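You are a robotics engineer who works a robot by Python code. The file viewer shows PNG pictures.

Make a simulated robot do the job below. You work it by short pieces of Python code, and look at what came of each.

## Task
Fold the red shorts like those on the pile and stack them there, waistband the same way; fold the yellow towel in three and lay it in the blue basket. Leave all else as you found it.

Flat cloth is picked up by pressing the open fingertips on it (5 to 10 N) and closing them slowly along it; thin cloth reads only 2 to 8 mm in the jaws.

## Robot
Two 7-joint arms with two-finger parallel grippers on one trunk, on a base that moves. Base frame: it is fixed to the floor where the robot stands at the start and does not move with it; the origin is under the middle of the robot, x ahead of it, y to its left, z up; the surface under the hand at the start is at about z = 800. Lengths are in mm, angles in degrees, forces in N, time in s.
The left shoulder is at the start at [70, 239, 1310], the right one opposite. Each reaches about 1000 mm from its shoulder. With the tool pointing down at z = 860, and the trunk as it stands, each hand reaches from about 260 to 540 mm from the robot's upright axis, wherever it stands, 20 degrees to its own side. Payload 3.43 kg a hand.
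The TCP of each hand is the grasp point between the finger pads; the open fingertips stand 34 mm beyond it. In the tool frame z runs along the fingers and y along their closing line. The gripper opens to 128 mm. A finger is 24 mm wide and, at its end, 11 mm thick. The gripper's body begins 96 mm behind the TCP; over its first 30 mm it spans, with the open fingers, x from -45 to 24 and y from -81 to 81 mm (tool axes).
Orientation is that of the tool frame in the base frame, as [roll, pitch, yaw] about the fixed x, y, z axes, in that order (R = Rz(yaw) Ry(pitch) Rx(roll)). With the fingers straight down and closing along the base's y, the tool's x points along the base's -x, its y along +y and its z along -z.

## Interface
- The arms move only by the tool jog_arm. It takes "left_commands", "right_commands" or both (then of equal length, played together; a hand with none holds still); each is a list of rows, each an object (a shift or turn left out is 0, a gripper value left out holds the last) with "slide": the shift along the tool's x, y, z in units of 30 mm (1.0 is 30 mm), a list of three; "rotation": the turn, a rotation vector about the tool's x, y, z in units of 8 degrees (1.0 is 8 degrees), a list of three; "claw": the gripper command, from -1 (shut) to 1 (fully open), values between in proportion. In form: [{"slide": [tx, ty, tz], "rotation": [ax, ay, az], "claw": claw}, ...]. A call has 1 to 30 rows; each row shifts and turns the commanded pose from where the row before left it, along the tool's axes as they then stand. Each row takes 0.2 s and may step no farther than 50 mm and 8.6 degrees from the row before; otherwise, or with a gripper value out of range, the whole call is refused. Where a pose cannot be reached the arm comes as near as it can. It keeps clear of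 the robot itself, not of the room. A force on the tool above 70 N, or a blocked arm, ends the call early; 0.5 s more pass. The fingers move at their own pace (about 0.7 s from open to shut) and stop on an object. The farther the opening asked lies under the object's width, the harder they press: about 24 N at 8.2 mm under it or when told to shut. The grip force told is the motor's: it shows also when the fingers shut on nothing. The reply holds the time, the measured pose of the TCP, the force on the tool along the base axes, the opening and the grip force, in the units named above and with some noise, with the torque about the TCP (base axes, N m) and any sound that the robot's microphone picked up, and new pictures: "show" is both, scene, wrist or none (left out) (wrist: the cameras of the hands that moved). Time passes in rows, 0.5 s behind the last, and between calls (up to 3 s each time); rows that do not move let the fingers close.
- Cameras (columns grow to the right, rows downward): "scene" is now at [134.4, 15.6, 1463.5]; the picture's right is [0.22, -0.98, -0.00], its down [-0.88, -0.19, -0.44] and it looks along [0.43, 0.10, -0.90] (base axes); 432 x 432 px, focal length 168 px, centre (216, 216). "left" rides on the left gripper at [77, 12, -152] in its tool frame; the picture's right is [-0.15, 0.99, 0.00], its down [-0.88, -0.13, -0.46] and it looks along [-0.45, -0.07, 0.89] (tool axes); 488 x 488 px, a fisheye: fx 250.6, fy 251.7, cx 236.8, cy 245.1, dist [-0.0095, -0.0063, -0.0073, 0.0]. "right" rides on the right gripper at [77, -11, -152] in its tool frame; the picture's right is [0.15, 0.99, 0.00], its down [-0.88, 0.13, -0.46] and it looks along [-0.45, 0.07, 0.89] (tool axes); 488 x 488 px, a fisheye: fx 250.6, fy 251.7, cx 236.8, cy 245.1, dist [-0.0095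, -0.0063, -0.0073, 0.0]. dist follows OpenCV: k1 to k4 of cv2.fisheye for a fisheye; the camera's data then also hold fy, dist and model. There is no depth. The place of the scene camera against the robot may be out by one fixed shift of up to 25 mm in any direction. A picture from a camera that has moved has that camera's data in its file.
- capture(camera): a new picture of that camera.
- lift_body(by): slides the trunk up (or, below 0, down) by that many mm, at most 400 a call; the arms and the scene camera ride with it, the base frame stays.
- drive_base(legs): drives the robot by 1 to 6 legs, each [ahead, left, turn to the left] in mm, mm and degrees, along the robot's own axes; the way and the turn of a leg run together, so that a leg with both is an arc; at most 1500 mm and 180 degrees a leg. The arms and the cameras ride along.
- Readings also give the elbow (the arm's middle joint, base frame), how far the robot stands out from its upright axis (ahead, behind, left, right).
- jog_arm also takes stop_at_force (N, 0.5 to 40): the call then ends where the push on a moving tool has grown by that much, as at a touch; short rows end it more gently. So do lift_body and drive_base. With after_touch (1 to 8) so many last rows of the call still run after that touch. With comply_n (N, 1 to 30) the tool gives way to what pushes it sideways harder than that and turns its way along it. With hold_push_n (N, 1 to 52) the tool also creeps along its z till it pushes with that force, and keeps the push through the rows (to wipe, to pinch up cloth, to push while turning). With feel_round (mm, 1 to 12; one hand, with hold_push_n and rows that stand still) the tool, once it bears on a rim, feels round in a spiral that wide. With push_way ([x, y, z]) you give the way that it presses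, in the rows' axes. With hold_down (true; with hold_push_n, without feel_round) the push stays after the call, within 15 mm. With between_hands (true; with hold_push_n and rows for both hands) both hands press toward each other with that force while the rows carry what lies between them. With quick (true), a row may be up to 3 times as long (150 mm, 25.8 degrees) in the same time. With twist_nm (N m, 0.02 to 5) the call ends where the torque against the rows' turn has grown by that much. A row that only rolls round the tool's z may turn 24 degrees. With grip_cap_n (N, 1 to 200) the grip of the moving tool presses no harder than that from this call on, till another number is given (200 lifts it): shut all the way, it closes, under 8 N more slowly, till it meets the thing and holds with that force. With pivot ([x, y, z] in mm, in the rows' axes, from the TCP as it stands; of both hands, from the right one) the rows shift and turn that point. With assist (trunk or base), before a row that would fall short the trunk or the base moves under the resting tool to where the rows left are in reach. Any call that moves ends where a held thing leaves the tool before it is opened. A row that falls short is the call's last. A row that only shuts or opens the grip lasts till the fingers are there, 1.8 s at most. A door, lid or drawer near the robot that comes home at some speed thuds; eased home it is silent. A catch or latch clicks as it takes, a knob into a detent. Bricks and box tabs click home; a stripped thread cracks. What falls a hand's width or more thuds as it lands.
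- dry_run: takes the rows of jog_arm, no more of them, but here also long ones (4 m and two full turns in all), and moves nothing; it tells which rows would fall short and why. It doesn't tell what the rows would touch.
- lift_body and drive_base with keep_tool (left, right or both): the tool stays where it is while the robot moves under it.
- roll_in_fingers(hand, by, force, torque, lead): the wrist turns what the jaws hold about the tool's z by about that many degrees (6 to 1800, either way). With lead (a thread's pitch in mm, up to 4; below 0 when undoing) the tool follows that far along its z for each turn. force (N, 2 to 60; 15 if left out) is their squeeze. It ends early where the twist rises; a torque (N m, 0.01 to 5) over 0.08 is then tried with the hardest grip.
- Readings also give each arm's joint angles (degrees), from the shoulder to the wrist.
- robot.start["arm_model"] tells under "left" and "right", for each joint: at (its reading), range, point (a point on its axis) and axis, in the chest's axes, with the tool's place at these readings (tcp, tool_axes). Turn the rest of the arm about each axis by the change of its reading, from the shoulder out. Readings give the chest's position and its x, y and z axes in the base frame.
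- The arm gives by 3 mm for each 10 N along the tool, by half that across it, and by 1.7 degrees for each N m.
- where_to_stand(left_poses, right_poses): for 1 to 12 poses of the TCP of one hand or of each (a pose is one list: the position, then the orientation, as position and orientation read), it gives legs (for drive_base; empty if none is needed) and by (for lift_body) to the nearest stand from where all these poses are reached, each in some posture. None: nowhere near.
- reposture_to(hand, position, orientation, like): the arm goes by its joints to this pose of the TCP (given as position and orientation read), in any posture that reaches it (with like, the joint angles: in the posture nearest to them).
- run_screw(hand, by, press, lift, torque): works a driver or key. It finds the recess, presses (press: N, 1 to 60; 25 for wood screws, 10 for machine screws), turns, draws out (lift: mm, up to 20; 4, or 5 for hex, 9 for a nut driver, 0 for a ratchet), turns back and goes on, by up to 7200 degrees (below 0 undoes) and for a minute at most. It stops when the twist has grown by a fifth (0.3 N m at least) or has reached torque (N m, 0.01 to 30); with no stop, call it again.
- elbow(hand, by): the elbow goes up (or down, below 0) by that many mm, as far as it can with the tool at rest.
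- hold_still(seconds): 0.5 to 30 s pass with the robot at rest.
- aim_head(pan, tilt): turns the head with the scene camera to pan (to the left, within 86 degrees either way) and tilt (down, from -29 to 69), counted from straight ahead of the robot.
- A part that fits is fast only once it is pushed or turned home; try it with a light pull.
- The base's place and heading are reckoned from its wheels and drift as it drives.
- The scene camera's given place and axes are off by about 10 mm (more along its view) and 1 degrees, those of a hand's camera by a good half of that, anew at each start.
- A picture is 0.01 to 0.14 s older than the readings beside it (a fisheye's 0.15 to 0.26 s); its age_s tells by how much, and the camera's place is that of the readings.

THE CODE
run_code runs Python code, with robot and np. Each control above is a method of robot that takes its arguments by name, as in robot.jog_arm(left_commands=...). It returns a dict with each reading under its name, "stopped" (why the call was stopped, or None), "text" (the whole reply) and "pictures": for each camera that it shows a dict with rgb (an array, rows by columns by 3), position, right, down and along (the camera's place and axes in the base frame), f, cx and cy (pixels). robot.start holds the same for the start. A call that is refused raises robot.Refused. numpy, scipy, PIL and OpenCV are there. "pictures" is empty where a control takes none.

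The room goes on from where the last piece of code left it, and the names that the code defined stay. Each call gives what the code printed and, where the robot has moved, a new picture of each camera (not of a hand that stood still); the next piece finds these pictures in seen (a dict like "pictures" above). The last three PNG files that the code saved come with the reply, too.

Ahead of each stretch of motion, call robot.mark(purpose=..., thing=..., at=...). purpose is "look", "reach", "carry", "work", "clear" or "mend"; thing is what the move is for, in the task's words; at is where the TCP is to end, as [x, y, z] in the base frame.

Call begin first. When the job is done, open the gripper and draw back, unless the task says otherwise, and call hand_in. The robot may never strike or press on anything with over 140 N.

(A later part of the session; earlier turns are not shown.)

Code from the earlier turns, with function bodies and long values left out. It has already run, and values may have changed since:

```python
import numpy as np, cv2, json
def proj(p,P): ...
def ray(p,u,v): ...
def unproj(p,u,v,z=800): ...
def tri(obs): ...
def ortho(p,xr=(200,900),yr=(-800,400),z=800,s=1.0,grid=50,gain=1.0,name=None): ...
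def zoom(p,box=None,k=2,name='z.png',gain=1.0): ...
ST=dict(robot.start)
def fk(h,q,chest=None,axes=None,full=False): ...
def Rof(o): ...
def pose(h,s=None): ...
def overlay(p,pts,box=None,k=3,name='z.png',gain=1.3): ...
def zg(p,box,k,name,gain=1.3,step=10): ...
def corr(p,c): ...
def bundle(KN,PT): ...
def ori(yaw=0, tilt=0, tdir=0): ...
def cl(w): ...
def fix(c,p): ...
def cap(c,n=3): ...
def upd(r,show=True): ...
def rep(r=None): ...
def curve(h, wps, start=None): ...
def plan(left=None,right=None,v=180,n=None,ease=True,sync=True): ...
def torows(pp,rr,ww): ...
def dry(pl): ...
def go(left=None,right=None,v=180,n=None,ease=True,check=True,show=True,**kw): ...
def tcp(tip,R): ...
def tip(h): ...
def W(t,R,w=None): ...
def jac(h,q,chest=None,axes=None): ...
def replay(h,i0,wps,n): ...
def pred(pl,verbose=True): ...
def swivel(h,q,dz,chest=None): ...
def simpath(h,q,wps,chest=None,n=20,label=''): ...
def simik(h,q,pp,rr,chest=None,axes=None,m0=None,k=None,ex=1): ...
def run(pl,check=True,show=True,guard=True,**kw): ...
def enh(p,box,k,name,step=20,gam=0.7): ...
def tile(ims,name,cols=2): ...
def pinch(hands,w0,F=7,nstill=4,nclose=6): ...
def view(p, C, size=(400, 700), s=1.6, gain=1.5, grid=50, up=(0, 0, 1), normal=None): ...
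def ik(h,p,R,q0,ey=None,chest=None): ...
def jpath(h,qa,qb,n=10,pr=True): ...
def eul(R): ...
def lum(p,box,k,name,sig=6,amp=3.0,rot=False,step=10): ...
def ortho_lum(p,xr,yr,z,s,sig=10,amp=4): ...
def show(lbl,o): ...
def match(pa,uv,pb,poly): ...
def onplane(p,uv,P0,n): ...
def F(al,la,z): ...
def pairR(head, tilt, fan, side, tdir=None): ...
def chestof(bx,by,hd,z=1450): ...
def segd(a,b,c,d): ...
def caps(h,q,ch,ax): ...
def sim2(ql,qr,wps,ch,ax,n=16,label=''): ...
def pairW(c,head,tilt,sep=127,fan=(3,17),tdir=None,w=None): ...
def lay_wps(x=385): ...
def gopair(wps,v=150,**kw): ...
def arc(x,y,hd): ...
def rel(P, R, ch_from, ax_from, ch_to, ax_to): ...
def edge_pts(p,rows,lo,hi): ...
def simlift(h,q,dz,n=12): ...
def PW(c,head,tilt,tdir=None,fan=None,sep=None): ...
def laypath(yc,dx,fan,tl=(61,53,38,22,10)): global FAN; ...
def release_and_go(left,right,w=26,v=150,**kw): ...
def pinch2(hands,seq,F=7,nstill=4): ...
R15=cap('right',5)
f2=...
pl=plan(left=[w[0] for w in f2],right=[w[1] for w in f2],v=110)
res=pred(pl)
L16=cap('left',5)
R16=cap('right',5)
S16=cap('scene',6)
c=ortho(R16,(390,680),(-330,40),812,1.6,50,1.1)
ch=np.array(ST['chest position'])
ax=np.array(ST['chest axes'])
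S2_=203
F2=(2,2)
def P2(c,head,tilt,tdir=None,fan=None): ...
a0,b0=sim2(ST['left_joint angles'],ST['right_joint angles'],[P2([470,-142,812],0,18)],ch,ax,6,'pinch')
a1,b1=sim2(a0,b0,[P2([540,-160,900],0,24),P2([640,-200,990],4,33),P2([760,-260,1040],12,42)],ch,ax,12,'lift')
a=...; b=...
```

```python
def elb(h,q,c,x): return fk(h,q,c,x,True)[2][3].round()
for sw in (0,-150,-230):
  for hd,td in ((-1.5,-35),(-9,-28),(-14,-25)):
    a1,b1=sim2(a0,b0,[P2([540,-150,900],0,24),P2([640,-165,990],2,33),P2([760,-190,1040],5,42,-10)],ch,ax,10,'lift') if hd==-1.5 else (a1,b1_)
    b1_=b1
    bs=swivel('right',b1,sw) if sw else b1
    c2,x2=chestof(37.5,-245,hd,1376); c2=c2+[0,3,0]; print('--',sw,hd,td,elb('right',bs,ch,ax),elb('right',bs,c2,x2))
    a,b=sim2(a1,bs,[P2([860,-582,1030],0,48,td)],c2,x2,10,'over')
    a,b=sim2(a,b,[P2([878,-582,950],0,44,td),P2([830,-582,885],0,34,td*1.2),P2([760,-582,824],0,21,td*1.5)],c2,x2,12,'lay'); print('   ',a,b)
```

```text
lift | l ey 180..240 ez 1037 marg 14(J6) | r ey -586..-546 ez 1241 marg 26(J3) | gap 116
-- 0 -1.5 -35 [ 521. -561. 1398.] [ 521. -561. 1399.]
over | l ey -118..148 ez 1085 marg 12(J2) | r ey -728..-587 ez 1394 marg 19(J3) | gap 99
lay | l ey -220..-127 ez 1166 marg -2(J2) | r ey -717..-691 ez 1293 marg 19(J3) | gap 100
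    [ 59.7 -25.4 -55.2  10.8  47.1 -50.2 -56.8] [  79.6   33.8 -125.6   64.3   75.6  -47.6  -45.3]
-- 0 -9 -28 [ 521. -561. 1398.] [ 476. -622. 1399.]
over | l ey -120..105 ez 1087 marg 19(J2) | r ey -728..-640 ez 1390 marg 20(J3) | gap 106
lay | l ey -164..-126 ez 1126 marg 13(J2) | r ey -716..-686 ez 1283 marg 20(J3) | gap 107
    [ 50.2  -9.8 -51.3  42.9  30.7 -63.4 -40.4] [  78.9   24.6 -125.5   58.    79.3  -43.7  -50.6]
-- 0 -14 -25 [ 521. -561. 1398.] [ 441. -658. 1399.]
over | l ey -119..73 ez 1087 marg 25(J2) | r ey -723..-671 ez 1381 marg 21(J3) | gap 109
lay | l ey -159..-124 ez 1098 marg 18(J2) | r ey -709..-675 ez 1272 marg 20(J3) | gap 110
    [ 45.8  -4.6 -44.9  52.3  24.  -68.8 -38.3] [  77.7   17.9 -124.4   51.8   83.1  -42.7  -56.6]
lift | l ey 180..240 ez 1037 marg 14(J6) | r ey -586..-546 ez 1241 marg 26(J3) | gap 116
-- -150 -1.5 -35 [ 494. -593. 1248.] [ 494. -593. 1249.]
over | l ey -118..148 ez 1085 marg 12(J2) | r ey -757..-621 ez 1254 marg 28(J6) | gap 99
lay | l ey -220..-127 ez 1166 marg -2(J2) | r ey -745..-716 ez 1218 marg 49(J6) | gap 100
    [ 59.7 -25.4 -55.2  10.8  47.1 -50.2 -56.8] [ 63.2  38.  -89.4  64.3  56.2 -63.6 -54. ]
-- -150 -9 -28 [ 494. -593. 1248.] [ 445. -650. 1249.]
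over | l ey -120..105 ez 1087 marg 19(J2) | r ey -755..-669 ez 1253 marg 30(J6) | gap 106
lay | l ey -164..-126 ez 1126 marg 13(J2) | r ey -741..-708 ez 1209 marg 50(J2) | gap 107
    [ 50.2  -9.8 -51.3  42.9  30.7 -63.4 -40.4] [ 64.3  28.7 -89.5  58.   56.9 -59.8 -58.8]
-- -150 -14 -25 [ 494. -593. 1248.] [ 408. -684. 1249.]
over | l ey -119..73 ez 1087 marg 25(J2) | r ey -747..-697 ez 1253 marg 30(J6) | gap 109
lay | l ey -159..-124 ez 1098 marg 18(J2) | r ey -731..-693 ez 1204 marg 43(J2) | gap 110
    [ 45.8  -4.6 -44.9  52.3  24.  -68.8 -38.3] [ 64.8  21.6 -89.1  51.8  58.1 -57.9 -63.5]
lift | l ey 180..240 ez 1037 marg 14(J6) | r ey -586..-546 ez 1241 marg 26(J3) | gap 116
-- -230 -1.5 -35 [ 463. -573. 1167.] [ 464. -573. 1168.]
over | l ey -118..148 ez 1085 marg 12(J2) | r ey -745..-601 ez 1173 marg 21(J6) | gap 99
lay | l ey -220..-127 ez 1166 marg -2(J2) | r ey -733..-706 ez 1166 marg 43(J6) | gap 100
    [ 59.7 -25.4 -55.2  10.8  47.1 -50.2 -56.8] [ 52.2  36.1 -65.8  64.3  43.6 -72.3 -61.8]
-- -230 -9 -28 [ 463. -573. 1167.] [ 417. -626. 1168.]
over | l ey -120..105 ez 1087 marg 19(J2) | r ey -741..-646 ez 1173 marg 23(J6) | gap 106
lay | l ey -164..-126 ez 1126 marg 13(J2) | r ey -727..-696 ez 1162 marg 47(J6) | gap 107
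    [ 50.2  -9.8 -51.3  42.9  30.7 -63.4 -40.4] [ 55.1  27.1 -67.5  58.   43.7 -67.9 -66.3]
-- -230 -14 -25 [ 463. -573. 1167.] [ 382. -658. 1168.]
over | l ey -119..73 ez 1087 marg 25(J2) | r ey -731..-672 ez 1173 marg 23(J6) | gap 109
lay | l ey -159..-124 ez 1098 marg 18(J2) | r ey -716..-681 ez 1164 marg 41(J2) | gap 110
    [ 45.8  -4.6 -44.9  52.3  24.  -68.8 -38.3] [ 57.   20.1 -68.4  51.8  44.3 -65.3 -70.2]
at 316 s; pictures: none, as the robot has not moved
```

```python
lift=[P2([540,-150,900],0,24),P2([640,-165,990],2,35),P2([760,-200,1035],4,46,-10)]
for sw0,sw1 in ((-200,0),(-260,0),(0,-330),(0,-380)):
  bs0=swivel('right',b0,sw0) if sw0 else b0
  print('==',sw0,sw1,bs0,elb('right',bs0,ch,ax))
  a1,b1=sim2(a0,bs0,lift,ch,ax,10,'lift')
  bs=swivel('right',b1,sw1) if sw1 else b1
  for hd,td in ((-10,-25),(-15,-20)):
    c2,x2=chestof(37.5,-245,hd,1376); c2=c2+[0,3,0]; print('--',hd,td,bs,elb('right',bs,ch,ax),elb('right',bs,c2,x2))
    a,b=sim2(a1,bs,[P2([860,-578,1025],0,50,td)],c2,x2,10,'over')
    a,b=sim2(a,b,[P2([878,-578,950],0,44,td),P2([830,-578,885],0,33,td*1.2),P2([760,-578,824],0,19,td*1.6)],c2,x2,12,'lay'); print('   ',a,b)
```

```text
== -200 0 [ 29.   16.3 -74.3 113.7  15.9 -98.1 -14. ] [ 309. -578. 1014.]
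lift | l ey 178..240 ez 1037 marg 14(J4) | r ey -598..-578 ez 1028 marg 12(J6) | gap 116
-- -10 -25 [ 58.7  17.4 -72.1 101.2  16.8 -92.7 -26.3] [ 460. -590. 1169.] [ 404. -649. 1170.]
over | l ey -118..98 ez 1076 marg 20(J2) | r ey -748..-667 ez 1176 marg 25(J6) | gap 108
lay | l ey -169..-125 ez 1124 marg 13(J2) | r ey -734..-701 ez 1175 marg 48(J2) | gap 109
    [ 50.2  -9.6 -49.3  42.8  29.3 -66.1 -40.8] [ 58.   25.8 -72.4  55.2  49.5 -66.  -67.2]
-- -15 -20 [ 58.7  17.4 -72.1 101.2  16.8 -92.7 -26.3] [ 460. -590. 1169.] [ 368. -679. 1170.]
over | l ey -122..66 ez 1077 marg 25(J2) | r ey -743..-692 ez 1176 marg 26(J6) | gap 113
lay | l ey -166..-128 ez 1100 marg 18(J2) | r ey -727..-689 ez 1177 marg 41(J2) | gap 113
    [ 46.1  -4.7 -43.7  52.1  22.1 -71.7 -38.1] [ 59.6  19.1 -73.3  49.   51.5 -62.6 -71.8]
== -260 0 [   7.2    4.1  -47.4  113.7   -3.4 -101.5  -44.8] [ 176. -492.  954.]
lift | l ey 178..240 ez 1037 marg 14(J4) | r ey -495..-479 ez 959 marg 6(J6) | gap 116
-- -10 -25 [ 37.7   3.6 -41.  101.2  -5.4 -95.8 -57.2] [ 382. -495. 1053.] [ 342. -543. 1054.]
over | l ey -118..98 ez 1076 marg 20(J2) | r ey -673..-562 ez 1058 marg 21(J6) | gap 108
lay | l ey -169..-125 ez 1124 marg 13(J2) | r ey -663..-642 ez 1104 marg 38(J6) | gap 109
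    [ 50.2  -9.6 -49.3  42.8  29.3 -66.1 -40.8] [ 45.1  16.6 -33.4  55.2  22.3 -77.2 -83.4]
-- -15 -20 [ 37.7   3.6 -41.  101.2  -5.4 -95.8 -57.2] [ 382. -495. 1053.] [ 314. -568. 1054.]
over | l ey -122..66 ez 1077 marg 25(J2) | r ey -669..-584 ez 1059 marg 22(J6) | gap 113
lay | l ey -166..-128 ez 1100 marg 18(J2) | r ey -659..-636 ez 1117 marg 33(J2) | gap 113
    [ 46.1  -4.7 -43.7  52.1  22.1 -71.7 -38.1] [ 48.4  11.4 -35.9  49.   24.  -72.9 -86.1]
== 0 -330 [  69.8   10.  -122.9  113.6   36.9  -74.5   30.8] [ 493. -539. 1214.]
lift | l ey 178..240 ez 1037 marg 14(J4) | r ey -585..-546 ez 1241 marg 26(J3) | gap 116
-- -10 -25 [ 38.9   4.9 -43.  101.2  -3.8 -96.  -55. ] [ 388. -504. 1059.] [ 346. -553. 1060.]
over | l ey -118..98 ez 1076 marg 20(J2) | r ey -680..-572 ez 1064 marg 21(J6) | gap 108
lay | l ey -169..-125 ez 1124 marg 13(J2) | r ey -670..-648 ez 1108 marg 38(J6) | gap 109
    [ 50.2  -9.6 -49.3  42.8  29.3 -66.1 -40.8] [ 45.7  17.5 -36.   55.2  24.3 -76.7 -82.1]
-- -15 -20 [ 38.9   4.9 -43.  101.2  -3.8 -96.  -55. ] [ 388. -504. 1059.] [ 318. -579. 1060.]
over | l ey -122..66 ez 1077 marg 25(J2) | r ey -676..-594 ez 1065 marg 22(J6) | gap 113
lay | l ey -166..-128 ez 1100 marg 18(J2) | r ey -665..-641 ez 1120 marg 34(J2) | gap 113
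    [ 46.1  -4.7 -43.7  52.1  22.1 -71.7 -38.1] [ 48.9  12.1 -38.4  49.   26.  -72.4 -85. ]
== 0 -380 [  69.8   10.  -122.9  113.6   36.9  -74.5   30.8] [ 493. -539. 1214.]
lift | l ey 178..240 ez 1037 marg 14(J4) | r ey -585..-546 ez 1241 marg 26(J3) | gap 116
-- -10 -25 [ 28.2 -12.  -22.  101.2 -21.  -90.6 -79.3] [ 326. -387. 1024.] [ 303. -428. 1025.]
over | l ey -118..98 ez 1076 marg 20(J2) | r ey -598..-456 ez 1027 marg 15(J2) | gap 108
lay | l ey -169..-125 ez 1124 marg 13(J2) | r ey -594..-587 ez 1080 marg 30(J2) | gap 109
    [ 50.2  -9.6 -49.3  42.8  29.3 -66.1 -40.8] [ 41.4   7.8 -11.1  55.2   4.5 -80.  -95.3]
-- -15 -20 [ 28.2 -12.  -22.  101.2 -21.  -90.6 -79.3] [ 326. -387. 1024.] [ 286. -451. 1025.]
over | l ey -122..66 ez 1077 marg 25(J2) | r ey -601..-477 ez 1029 marg 14(J2) | gap 113
lay | l ey -166..-128 ez 1100 marg 18(J2) | r ey -597..-590 ez 1097 marg 26(J2) | gap 113
    [ 46.1  -4.7 -43.7  52.1  22.1 -71.7 -38.1] [ 44.9   4.1 -14.7  49.    7.  -75.7 -96.3]
at 316 s; pictures: none, as the robot has not moved
```

```python
wa=pairW([470,-144,843],0.5,18,222,(3,8),None,40); wb=pairW([466,-142,840],0,18,203,F2,None,40)
robot.mark(purpose='reach',thing='yellow towel',at=wb[0][0].tolist())
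r=release_and_go([wa[0],wb[0]],[wa[1],wb[1]],40,70); print(tip('left'),tip('right'))
L17=cap('left',6); R17=cap('right',6); S17=cap('scene',6)
b=ortho(L17,(420,640),(-110,20),812,3.5,20,1.5); c=ortho(R17,(420,640),(-310,-180),812,3.5,20,1.2); tile([b,c],'o.png',2)
a=zg(L17,(170,150,390,260),5,'a.png',1.7); b=zg(R17,(90,130,310,250),5,'b.png',1.3); tile([a,b],'a.png',1)
zoom(S17,(170,170,280,250),8,'b.png',1.2)
```

```text
left elbow y 249.0 258.0 zmin 1039.0 end [ 198.  249. 1039.] q [  9.  40. -45. 131.  21. -94. -33.] margin [ 74.  63. 102.  13. 141.  21. 139.]
right elbow y -608.0 -539.0 zmin 1231.0 end [ 500. -539. 1231.] q [  72.   10. -122.  118.   39.  -77.   32.] margin [ 97.  33.  24.  23. 125.  38. 140.]
t 318.6 stopped None base [37.5, -245.1, -1.5] chest [41.0, -242.1, 1375.7] out [560.0, 300.0, 580.0, 360.0]
  left [455.6, -39.2, 872.7] [161.7, 1.6, 89.8] F [0.6, 0.5, -0.4] w 39.5 g 0.2 elb [198.0, 246.0, 1038.0] q [9.3, 39.3, -45.0, 131.1, 20.0, -93.9, -32.1]
  right [455.7, -244.6, 871.7] [-162.0, 1.9, -89.5] F [0.5, 0.5, 0.6] w 40.0 g 0.0 elb [501.0, -540.0, 1230.0] q [72.3, 9.8, -121.9, 118.0, 38.9, -77.4, 32.7]
  > left joints allow a turn about the tool's z of: [210.0, -160.0]
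  > right joints allow a turn about the tool's z of: [230.0, -230.0]
  > stops so far: 1
[466.3 -40.1 840.4] [ 466.2 -243.4  839.4]
at 319 s; pictures: scene, right, left, o.png, a.png, b.png
```

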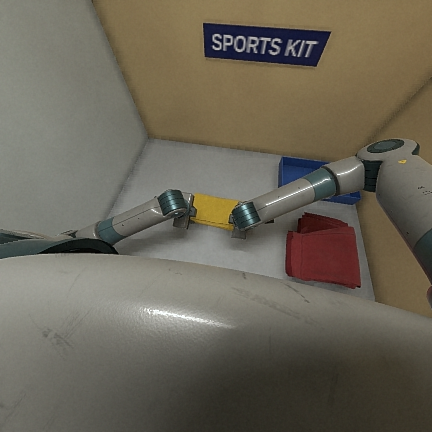

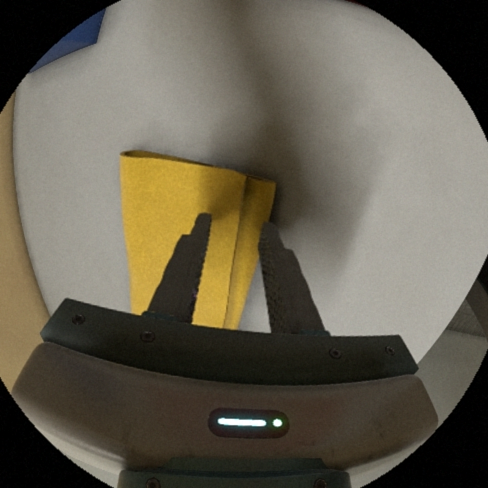

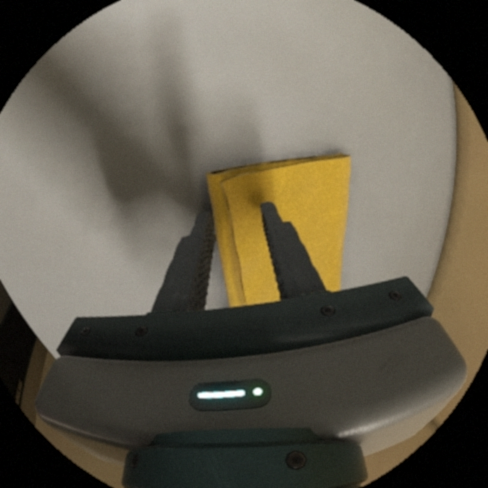

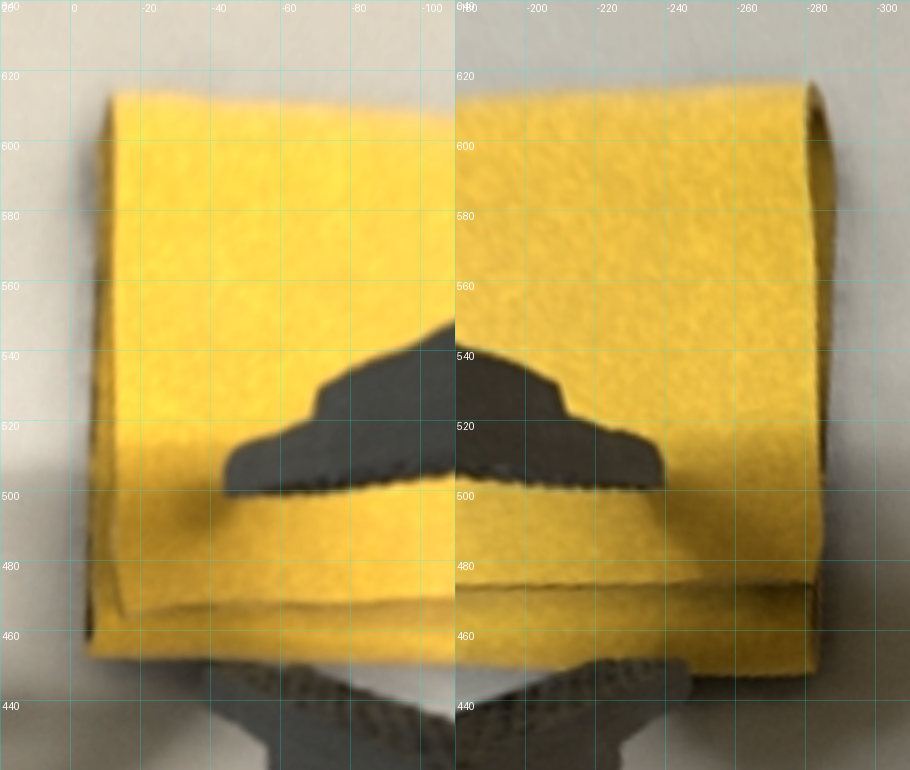

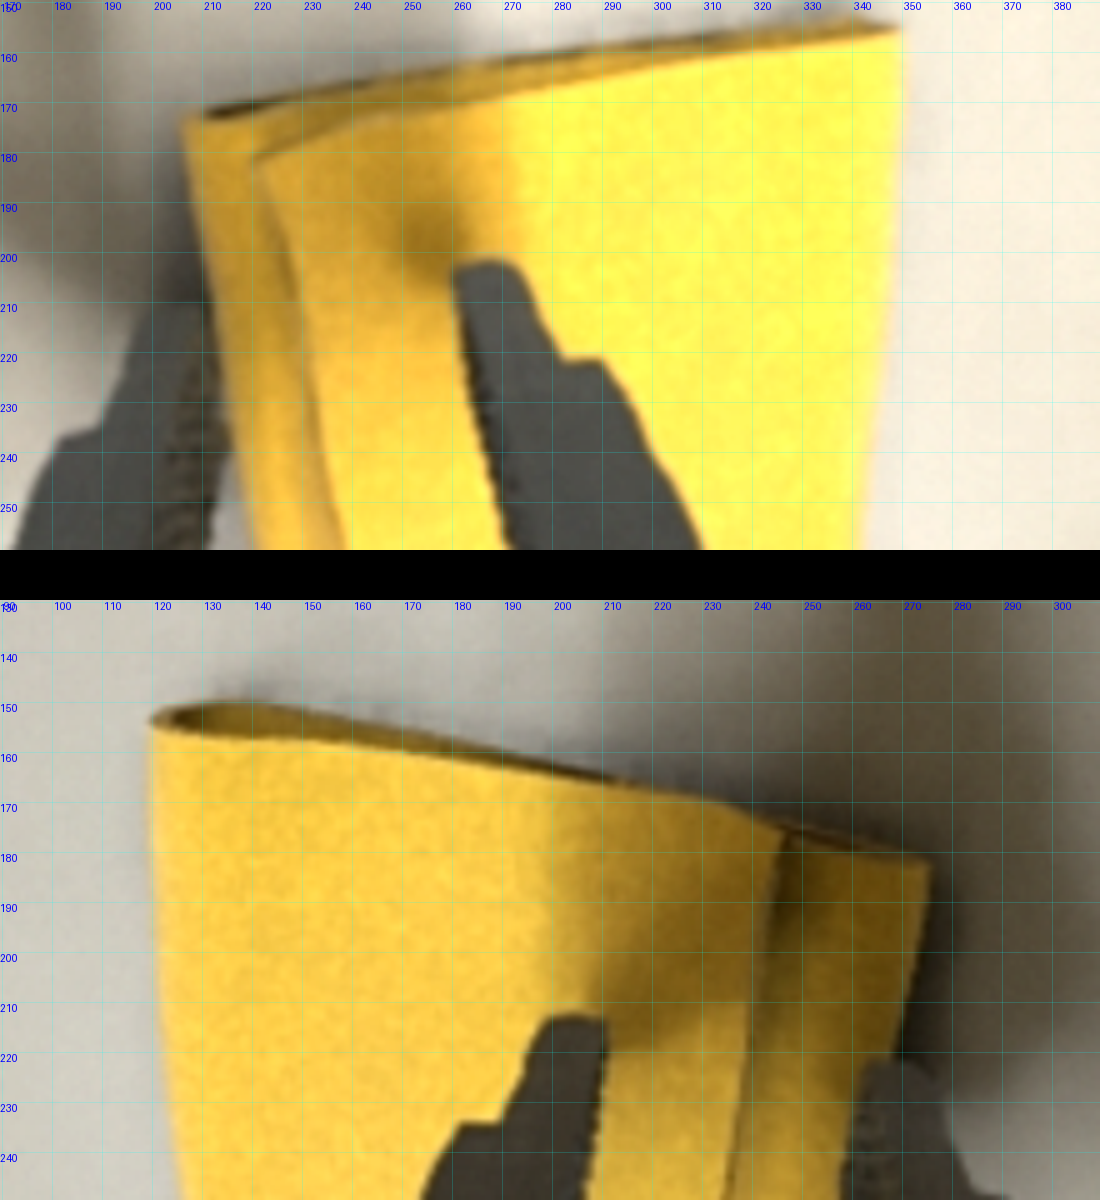

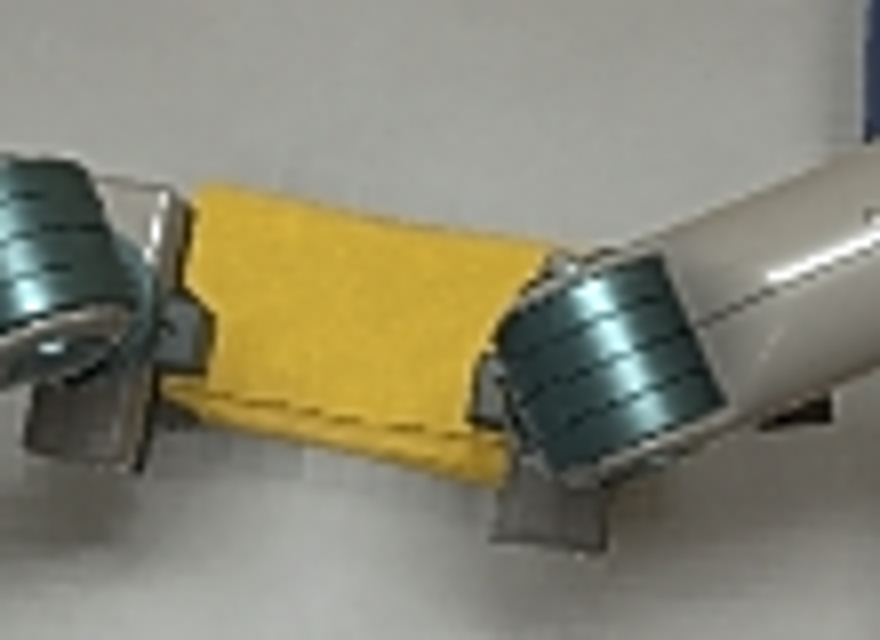

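```python
Rl=pairR(0,14,2,1); Rr=pairR(-1,14,2,-1)
robot.mark(purpose='reach',thing='yellow towel',at=tcp([474.5,-40,812],Rl).tolist())
r=go(left=[W([471,-40,830],Rl,54),W([474,-40,813],Rl,54)],right=[W([468,-243,830],Rr,54),W([470,-243,813],Rr,54)],v=50,n=5); print(tip('left'),tip('right'))
r=pinch2(['left','right'],(54,48,42,36,30,24),F=9); print(tip('left'),tip('right'))
L18=cap('left',5); R18=cap('right',5)
a=zg(L18,(170,150,390,270),5,'a.png',1.8); b=zg(R18,(90,140,310,270),5,'b.png',1.4); tile([a,b],'a.png',1)
```

```text
t 320.7 stopped None base [37.5, -245.1, -1.5] chest [41.2, -242.2, 1375.7] out [550.0, 300.0, 570.0, 360.0]
  left [465.4, -39.0, 845.7] [166.2, 2.1, 89.4] F [1.1, 0.5, -0.4] w 54.0 g 0.1 elb [207.0, 240.0, 1036.0] q [10.8, 38.3, -44.9, 124.9, 24.6, -91.8, -34.6]
  right [462.2, -244.4, 845.8] [-165.8, 1.8, -90.6] F [0.3, 0.7, 1.0] w 53.8 g 0.0 elb [497.0, -543.0, 1219.0] q [70.7, 10.2, -121.6, 112.8, 42.1, -72.7, 29.0]
  > left joints allow a turn about the tool's z of: [200.0, -160.0]
  > right joints allow a turn about the tool's z of: [230.0, -220.0]
  > stops so far: 1
[473.5 -40.3 812.7] [ 470.6 -243.5  812.9]
t 325.2 stopped None base [37.4, -245.1, -1.5] chest [39.5, -242.3, 1375.8] out [550.0, 300.0, 570.0, 360.0]
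  left [469.3, -40.3, 839.2] [165.6, 2.0, 89.5] F [0.6, -0.1, 9.2] w 15.2 g 24.2 elb [208.0, 237.0, 1035.0] q [10.9, 37.9, -45.2, 123.5, 23.8, -90.6, -34.9]
  right [464.2, -243.0, 840.9] [-165.4, 1.8, -90.3] F [-0.1, 2.2, 10.2] w 14.2 g 22.2 elb [495.0, -542.0, 1215.0] q [70.2, 10.1, -121.6, 111.7, 41.5, -72.3, 28.4]
  > left joints allow a turn about the tool's z of: [200.0, -160.0]
  > right joints allow a turn about the tool's z of: [230.0, -220.0]
  > stops so far: 1
[477.7 -41.5 806.3] [ 472.8 -242.   808. ]
at 325 s; pictures: scene, right, left, b.png, a.png
```

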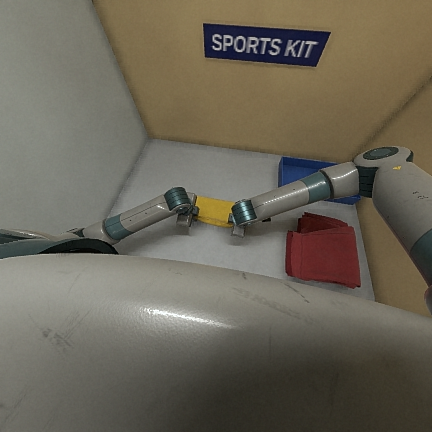

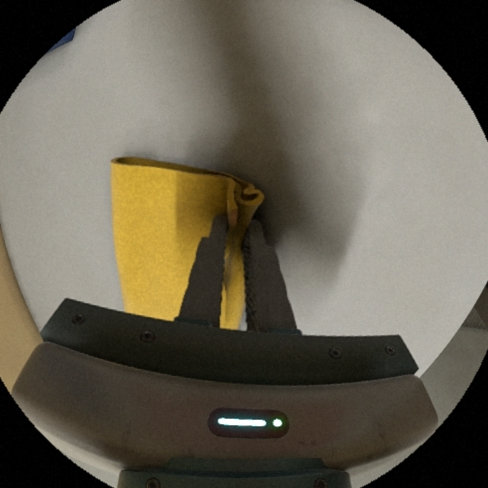

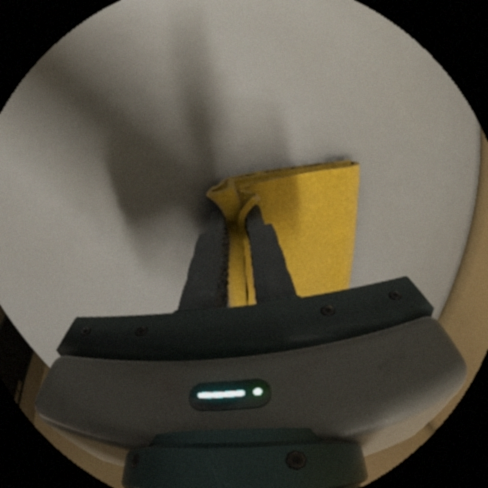

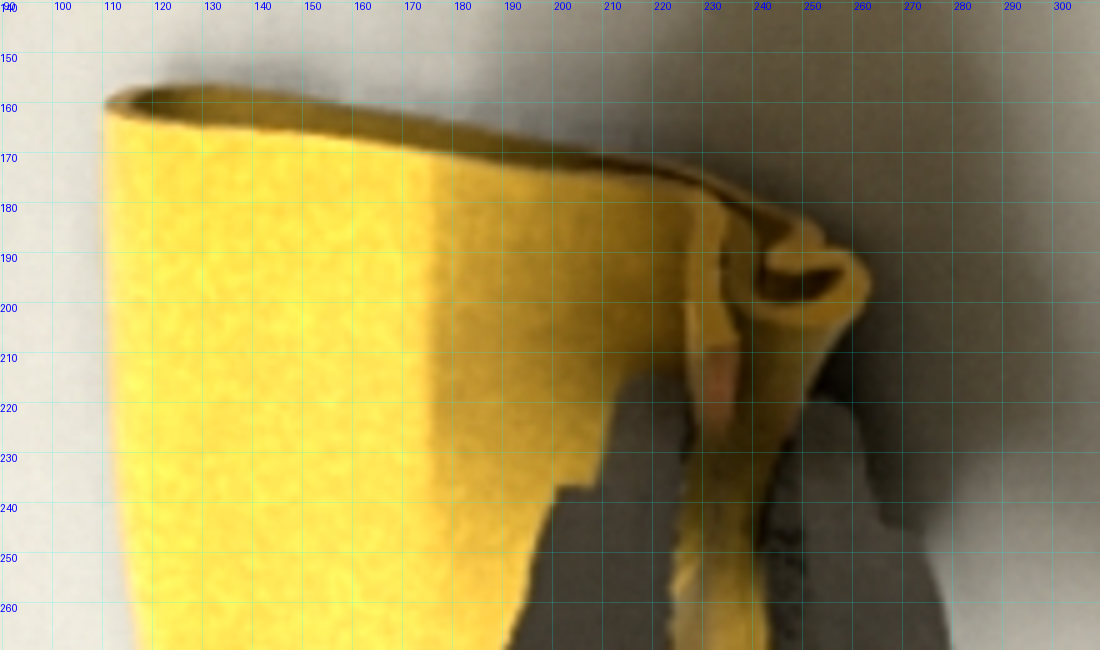

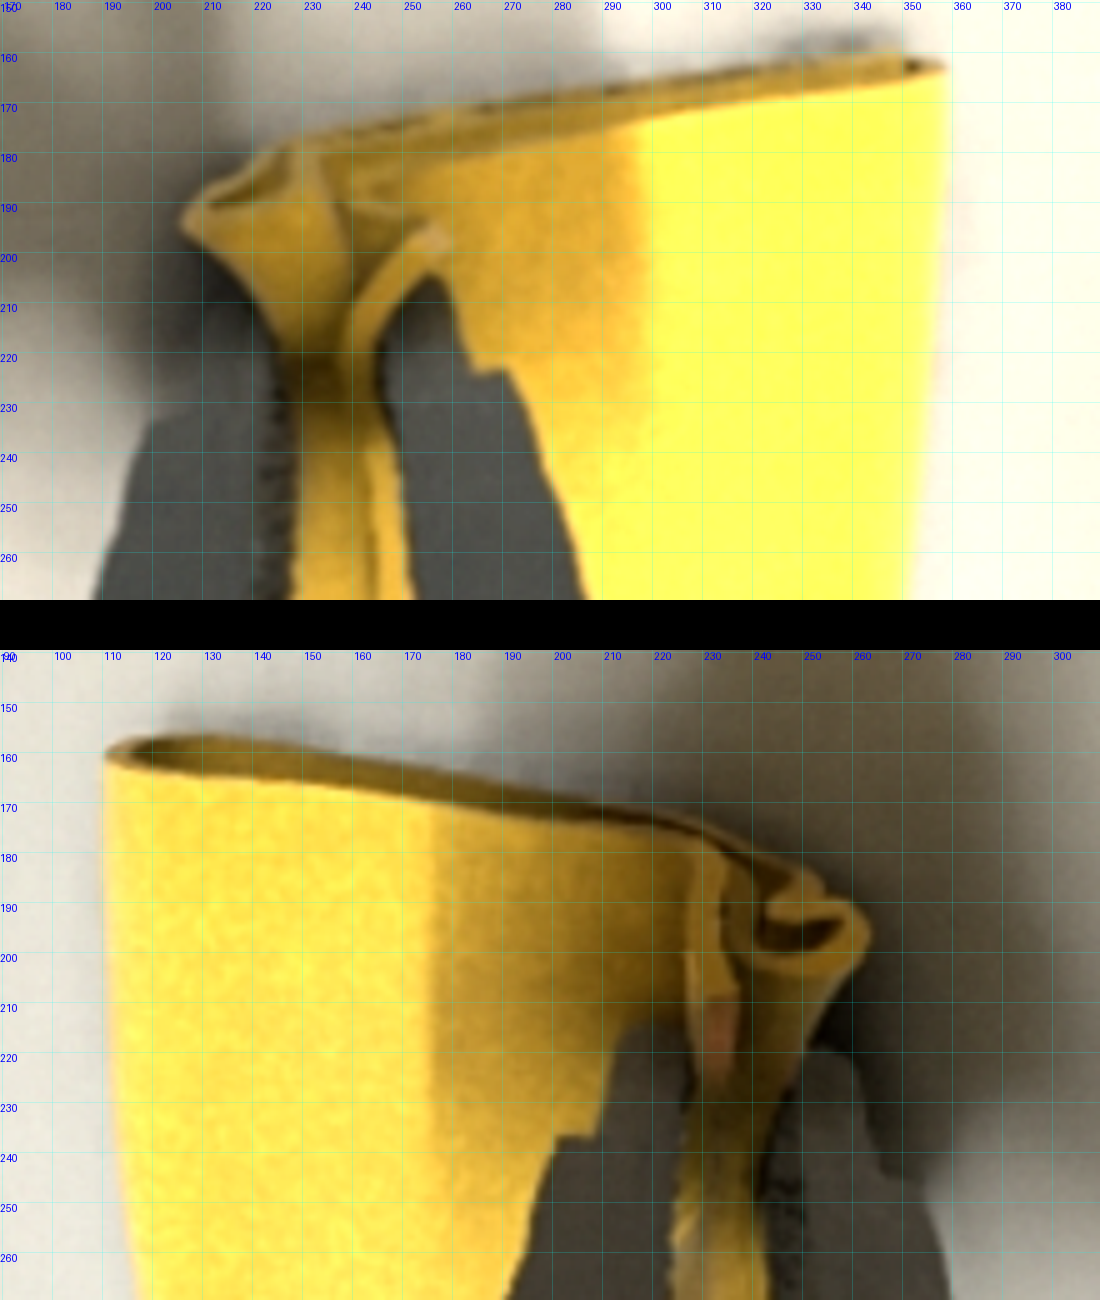

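```python
print('far edge',unproj(L18,358,163,812),unproj(R18,110.5,160,812))
S2_=200.5
lift=[P2([505,-143,865],0,18),P2([570,-150,935],0,27),P2([660,-170,1000],2,37),P2([760,-200,1030],4,47,-10)]
robot.mark(purpose='carry',thing='yellow towel',at=lift[-1][0][0].tolist())
r=gopair(lift,v=140); print(tip('left'),tip('right'))
L19=cap('left',5); R19=cap('right',5); S19=cap('scene',6)
a=zoom(L19,(70,110,310,330),4,'a.png',1.6); b=zoom(R19,(170,110,410,330),4,'b.png',1.3); tile([a,b],'a.png',2)
zoom(S19,(190,90,370,230),6,'b.png',1.2)
```

```text
far edge [596. -12. 812.] [ 597.5 -284.4  812. ]
left elbow y 187.0 240.0 zmin 1035.0 end [ 361.  187. 1083.] q [ 36.  30. -42. 114.  20. -80. -36.] margin [ 78.  53. 102.  14. 138.  16. 136.]
right elbow y -590.0 -541.0 zmin 1224.0 end [ 520. -564. 1384.] q [  93.   13. -120.  101.   38.  -73.   12.] margin [ 77.  33.  26.  26. 120.  38. 144.]
t 329.1 stopped None base [37.5, -245.1, -1.5] chest [42.8, -242.8, 1377.6] out [740.0, 300.0, 510.0, 380.0]
  left [729.6, -96.2, 1046.1] [133.9, 11.5, 88.0] F [0.7, -1.1, -1.6] w 13.5 g 21.7 elb [353.0, 175.0, 1071.0] q [33.7, 28.5, -38.8, 114.2, 18.8, -79.8, -38.4]
  right [743.8, -298.9, 1047.1] [-134.5, -8.5, -88.9] F [0.7, 4.6, 1.2] w 10.5 g 23.0 elb [521.9, -568.0, 1380.0] q [92.6, 13.6, -120.1, 101.7, 37.2, -73.0, 12.9]
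  > left joints allow a turn about the tool's z of: [220.0, -120.0]
  > right joints allow a turn about the tool's z of: [250.0, -200.0]
  > stops so far: 1
[ 753.9 -101.8 1023. ] [ 768.1 -302.  1023.5]
at 329 s; pictures: scene, right, left, a.png, b.png
```

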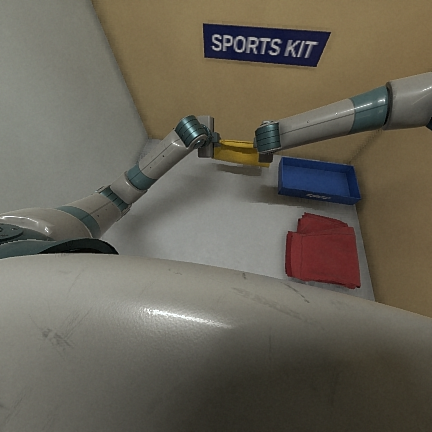

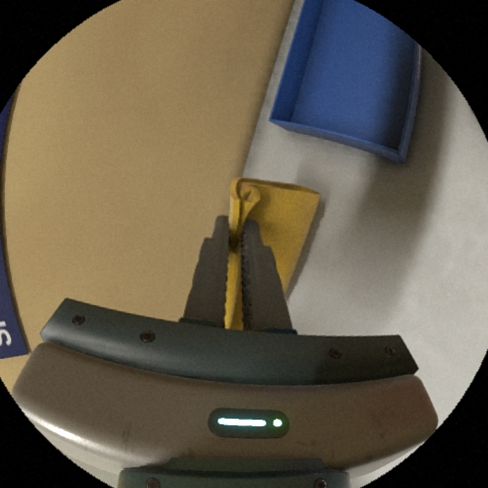

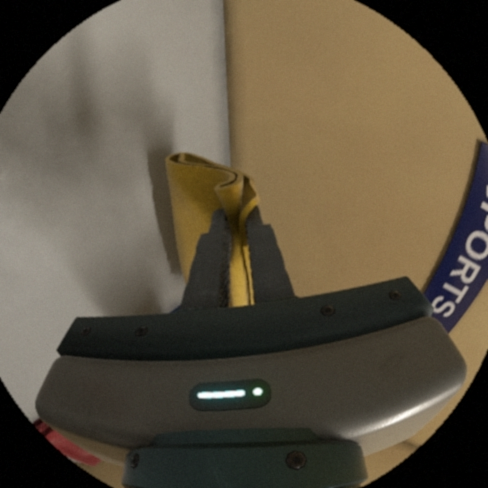

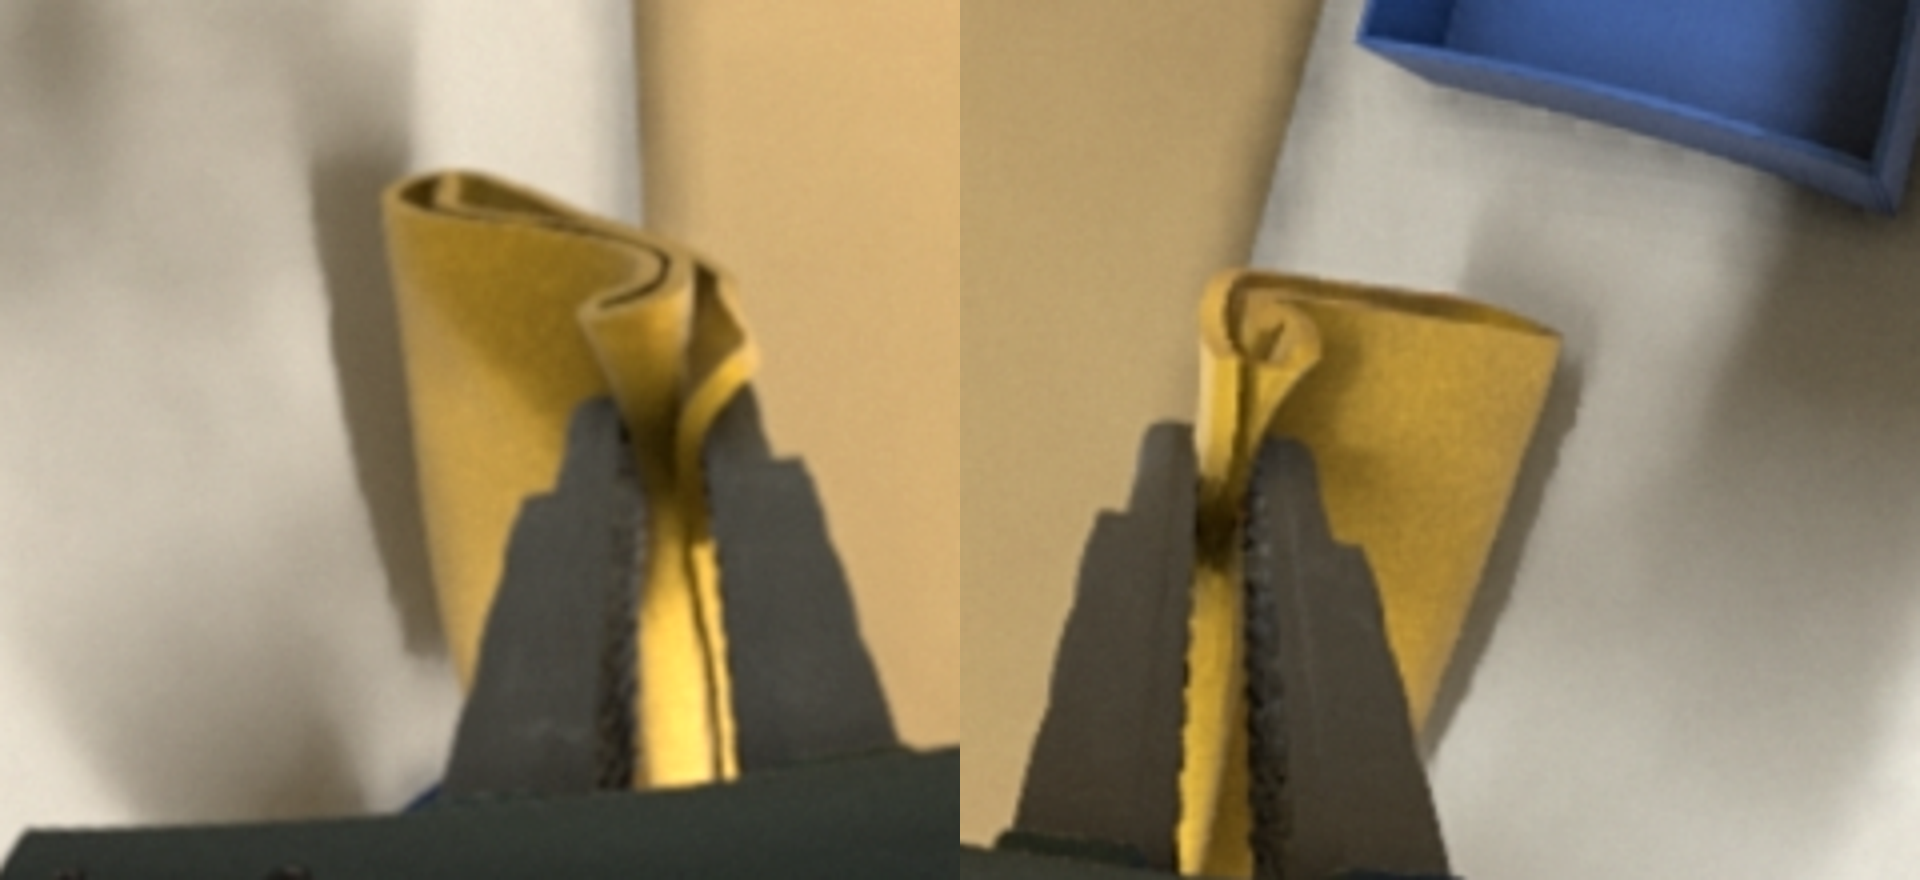

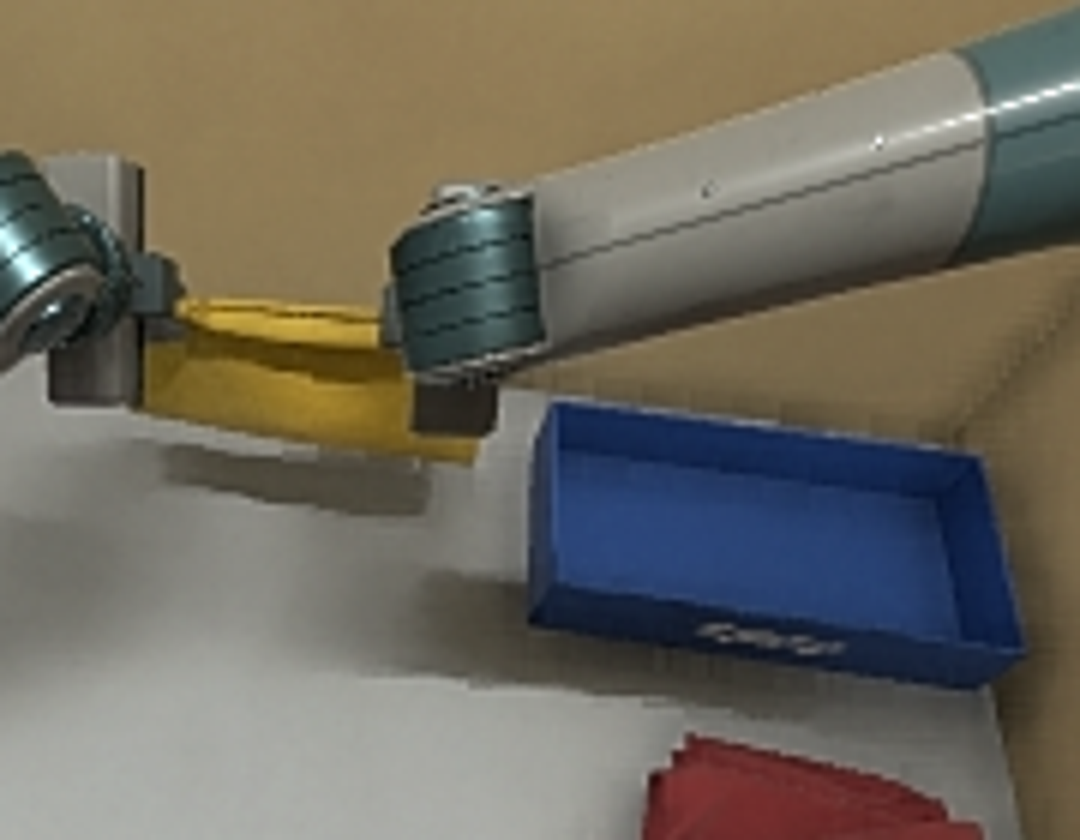

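```python
a=zg(R19,(260,0,430,175),6,'a.png',1.5); b=zg(S19,(270,148,368,212),11,'b.png',1.6)
print('bottom L',tri([(L19,168,158),(S19,212.5,158)]),'bottom R',tri([(R19,320,194),(S19,269,167)]))
for z in (850,860,870): print(z,unproj(R19,270.5,120.5,z),unproj(R19,404,162,z),unproj(S19,282.3,157.3,z),unproj(S19,353.5,166,z),unproj(S19,361,199,z))
```

```text
bottom L (array([764.1, -72.2, 915.3]), [np.float64(0.6537445899865523), np.float64(0.6537445899861427)]) bottom R (array([ 757.3, -346.8,  918.6]), [np.float64(1.807315922626774), np.float64(1.8073159226266582)])
850 [ 909.4 -425.4  850. ] [ 692.9 -420.9  850. ] [ 905.1 -430.1  850. ] [ 912.9 -798.7  850. ] [ 706.1 -801.5  850. ]
860 [ 901.2 -423.5  860. ] [ 691.5 -419.1  860. ] [ 894.2 -427.   860. ] [ 901.9 -790.1  860. ] [ 698.1 -792.9  860. ]
870 [ 893.  -421.5  870. ] [ 690.1 -417.3  870. ] [ 883.3 -423.8  870. ] [ 890.8 -781.6  870. ] [ 690.1 -784.3  870. ]
at 329 s; pictures: a.png, b.png
```

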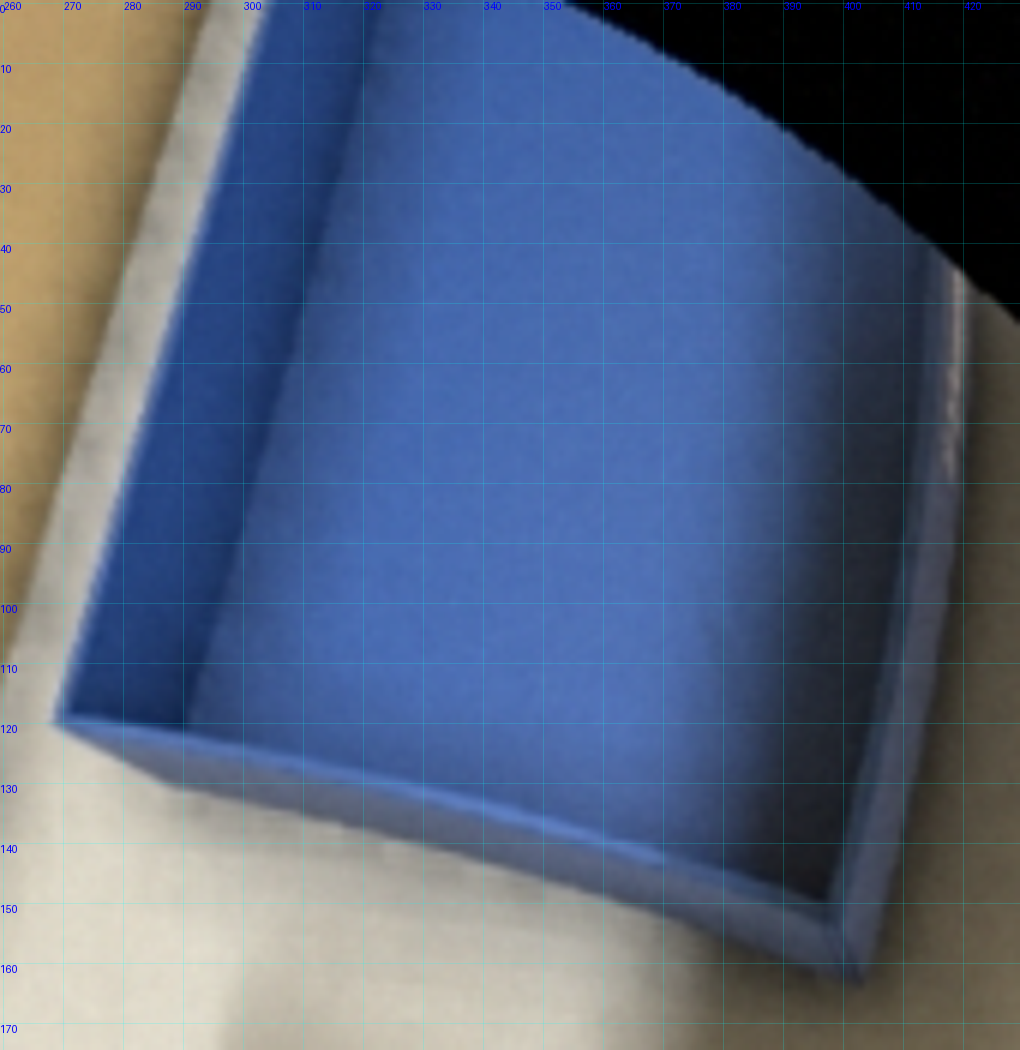

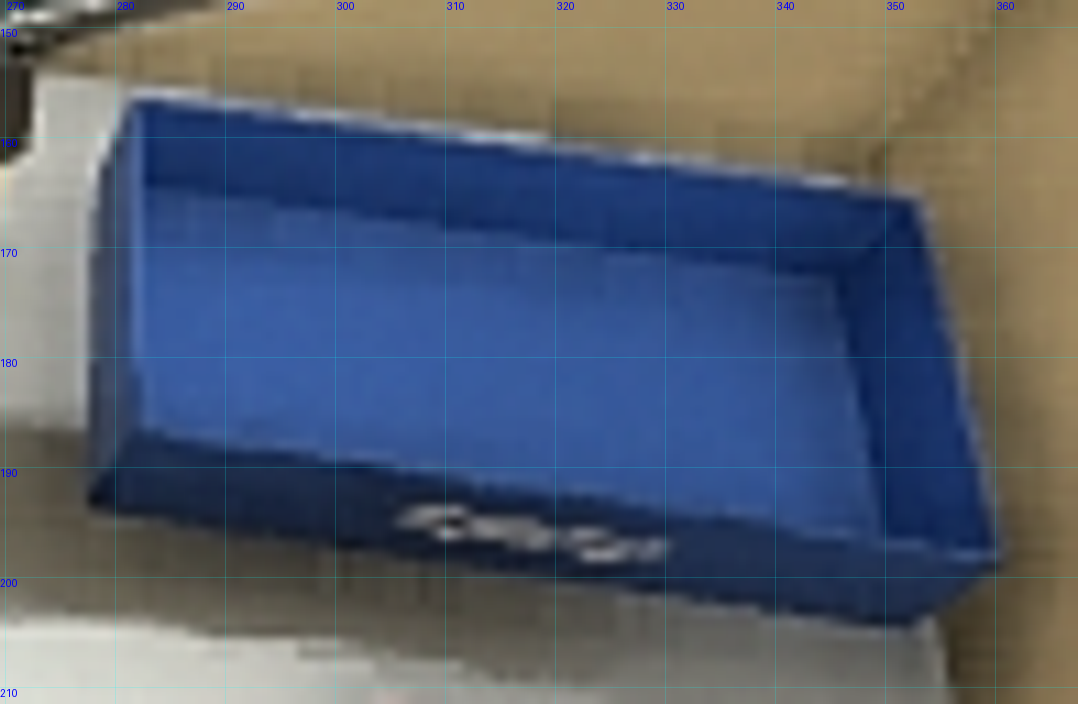

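```python
print('foot FL',unproj(R19,288.5,131,800),'foot NL',unproj(R19,403.5,163.5,800),'S foot NL',unproj(S19,277.6,193.4,800),'S foot NR',unproj(S19,352.5,204.5,800))
for z in (850,855,860,865): print(z,'rim FL',unproj(R19,268.3,120,z),'NL',unproj(R19,399,154,z),'near edge',unproj(R19,416,50,z),'far edge',unproj(R19,302,2,z))
print('floor far',unproj(R19,291,120,804),unproj(R19,321,5,804))
ch=np.array(ST['chest position']); ax=np.array(ST['chest axes'])
a1=np.array(ST['left_joint angles']); b1=np.array(ST['right_joint angles'])
for sw in (-300,-330):
  bs=swivel('right',b1,sw)
  for hd,td in ((-13,-20),(-16,-16)):
    c2,x2=chestof(37.5,-245,hd,1377); c2=c2+[0,3,0]; print('--',sw,hd,td,bs,elb('right',bs,ch,ax),elb('right',bs,c2,x2),fk('right',bs,c2,x2)[0].round())
    a,b=sim2(a1,bs,[P2([850,-578,1015],0,49,td)],c2,x2,10,'over')
    a,b=sim2(a,b,[P2([868,-578,925],0,42,td),P2([825,-578,872],0,32,td*1.1),P2([768,-578,822],0,20,td*1.2)],c2,x2,12,'lay'); print('   ',a,b)
```

```text
foot FL [ 904.6 -422.3  800. ] foot NL [ 700.1 -427.5  800. ] S foot NL [ 700.1 -428.3  800. ] S foot NR [ 704.1 -797.4  800. ]
850 rim FL [ 914.1 -425.6  850. ] NL [ 702.1 -428.3  850. ] near edge [ 704.7 -595.3  850. ] far edge [ 920.  -690.2  850. ]
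855 rim FL [ 909.9 -424.6  855. ] NL [ 701.2 -427.2  855. ] near edge [ 703.8 -591.7  855. ] far edge [ 915.8 -685.1  855. ]
860 rim FL [ 905.7 -423.7  860. ] NL [ 700.4 -426.2  860. ] near edge [ 702.9 -588.1  860. ] far edge [ 911.5 -680.   860. ]
865 rim FL [ 901.6 -422.7  865. ] NL [ 699.5 -425.2  865. ] near edge [ 702.1 -584.5  865. ] far edge [ 907.3 -674.9  865. ]
floor far [ 903.5 -442.5  804. ] [ 910.2 -722.7  804. ]
-- -300 -13 -20 [ 43.   10.  -52.  101.7   1.  -95.1 -45.3] [ 406. -539. 1080.] [ 339. -606. 1081.] [ 715. -437. 1054.]
over | l ey -127..79 ez 1068 marg 22(J2) | r ey -711..-623 ez 1087 marg 23(J6) | gap 110
lay | l ey -180..-133 ez 1112 marg 15(J2) | r ey -699..-667 ez 1130 marg 40(J2) | gap 111
    [ 48.4  -8.2 -46.9  45.7  20.6 -68.5 -37.5] [ 50.   18.1 -47.5  51.4  35.7 -67.8 -80.4]
-- -300 -16 -16 [ 43.   10.  -52.  101.7   1.  -95.1 -45.3] [ 406. -539. 1080.] [ 319. -622. 1081.] [ 704. -472. 1054.]
over | l ey -133..60 ez 1068 marg 24(J2) | r ey -708..-636 ez 1087 marg 23(J6) | gap 113
lay | l ey -180..-138 ez 1103 marg 17(J2) | r ey -696..-661 ez 1137 marg 36(J2) | gap 113
    [ 46.3  -5.6 -43.8  50.4  17.  -71.9 -36.4] [ 52.   14.3 -48.7  46.6  37.6 -65.3 -83.4]
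-- -330 -13 -20 [ 37.2   4.7 -42.9 101.7  -5.8 -94.7 -55.1] [ 379. -502. 1051.] [ 320. -565. 1052.] [ 715. -437. 1054.]
over | l ey -127..79 ez 1068 marg 22(J2) | r ey -681..-582 ez 1057 marg 23(J6) | gap 110
lay | l ey -180..-133 ez 1112 marg 15(J2) | r ey -671..-646 ez 1113 marg 37(J2) | gap 111
    [ 48.4  -8.2 -46.9  45.7  20.6 -68.5 -37.5] [ 46.9  14.9 -35.9  51.4  27.4 -70.7 -85.5]
-- -330 -16 -16 [ 37.2   4.7 -42.9 101.7  -5.8 -94.7 -55.1] [ 379. -502. 1051.] [ 303. -579. 1052.] [ 704. -472. 1054.]
over | l ey -133..60 ez 1068 marg 24(J2) | r ey -680..-595 ez 1057 marg 24(J6) | gap 113
lay | l ey -180..-138 ez 1103 marg 17(J2) | r ey -670..-642 ez 1122 marg 33(J2) | gap 113
    [ 46.3  -5.6 -43.8  50.4  17.  -71.9 -36.4] [ 49.3  11.4 -37.4  46.6  29.2 -68.  -87.9]
at 329 s; pictures: none, as the robot has not moved
```

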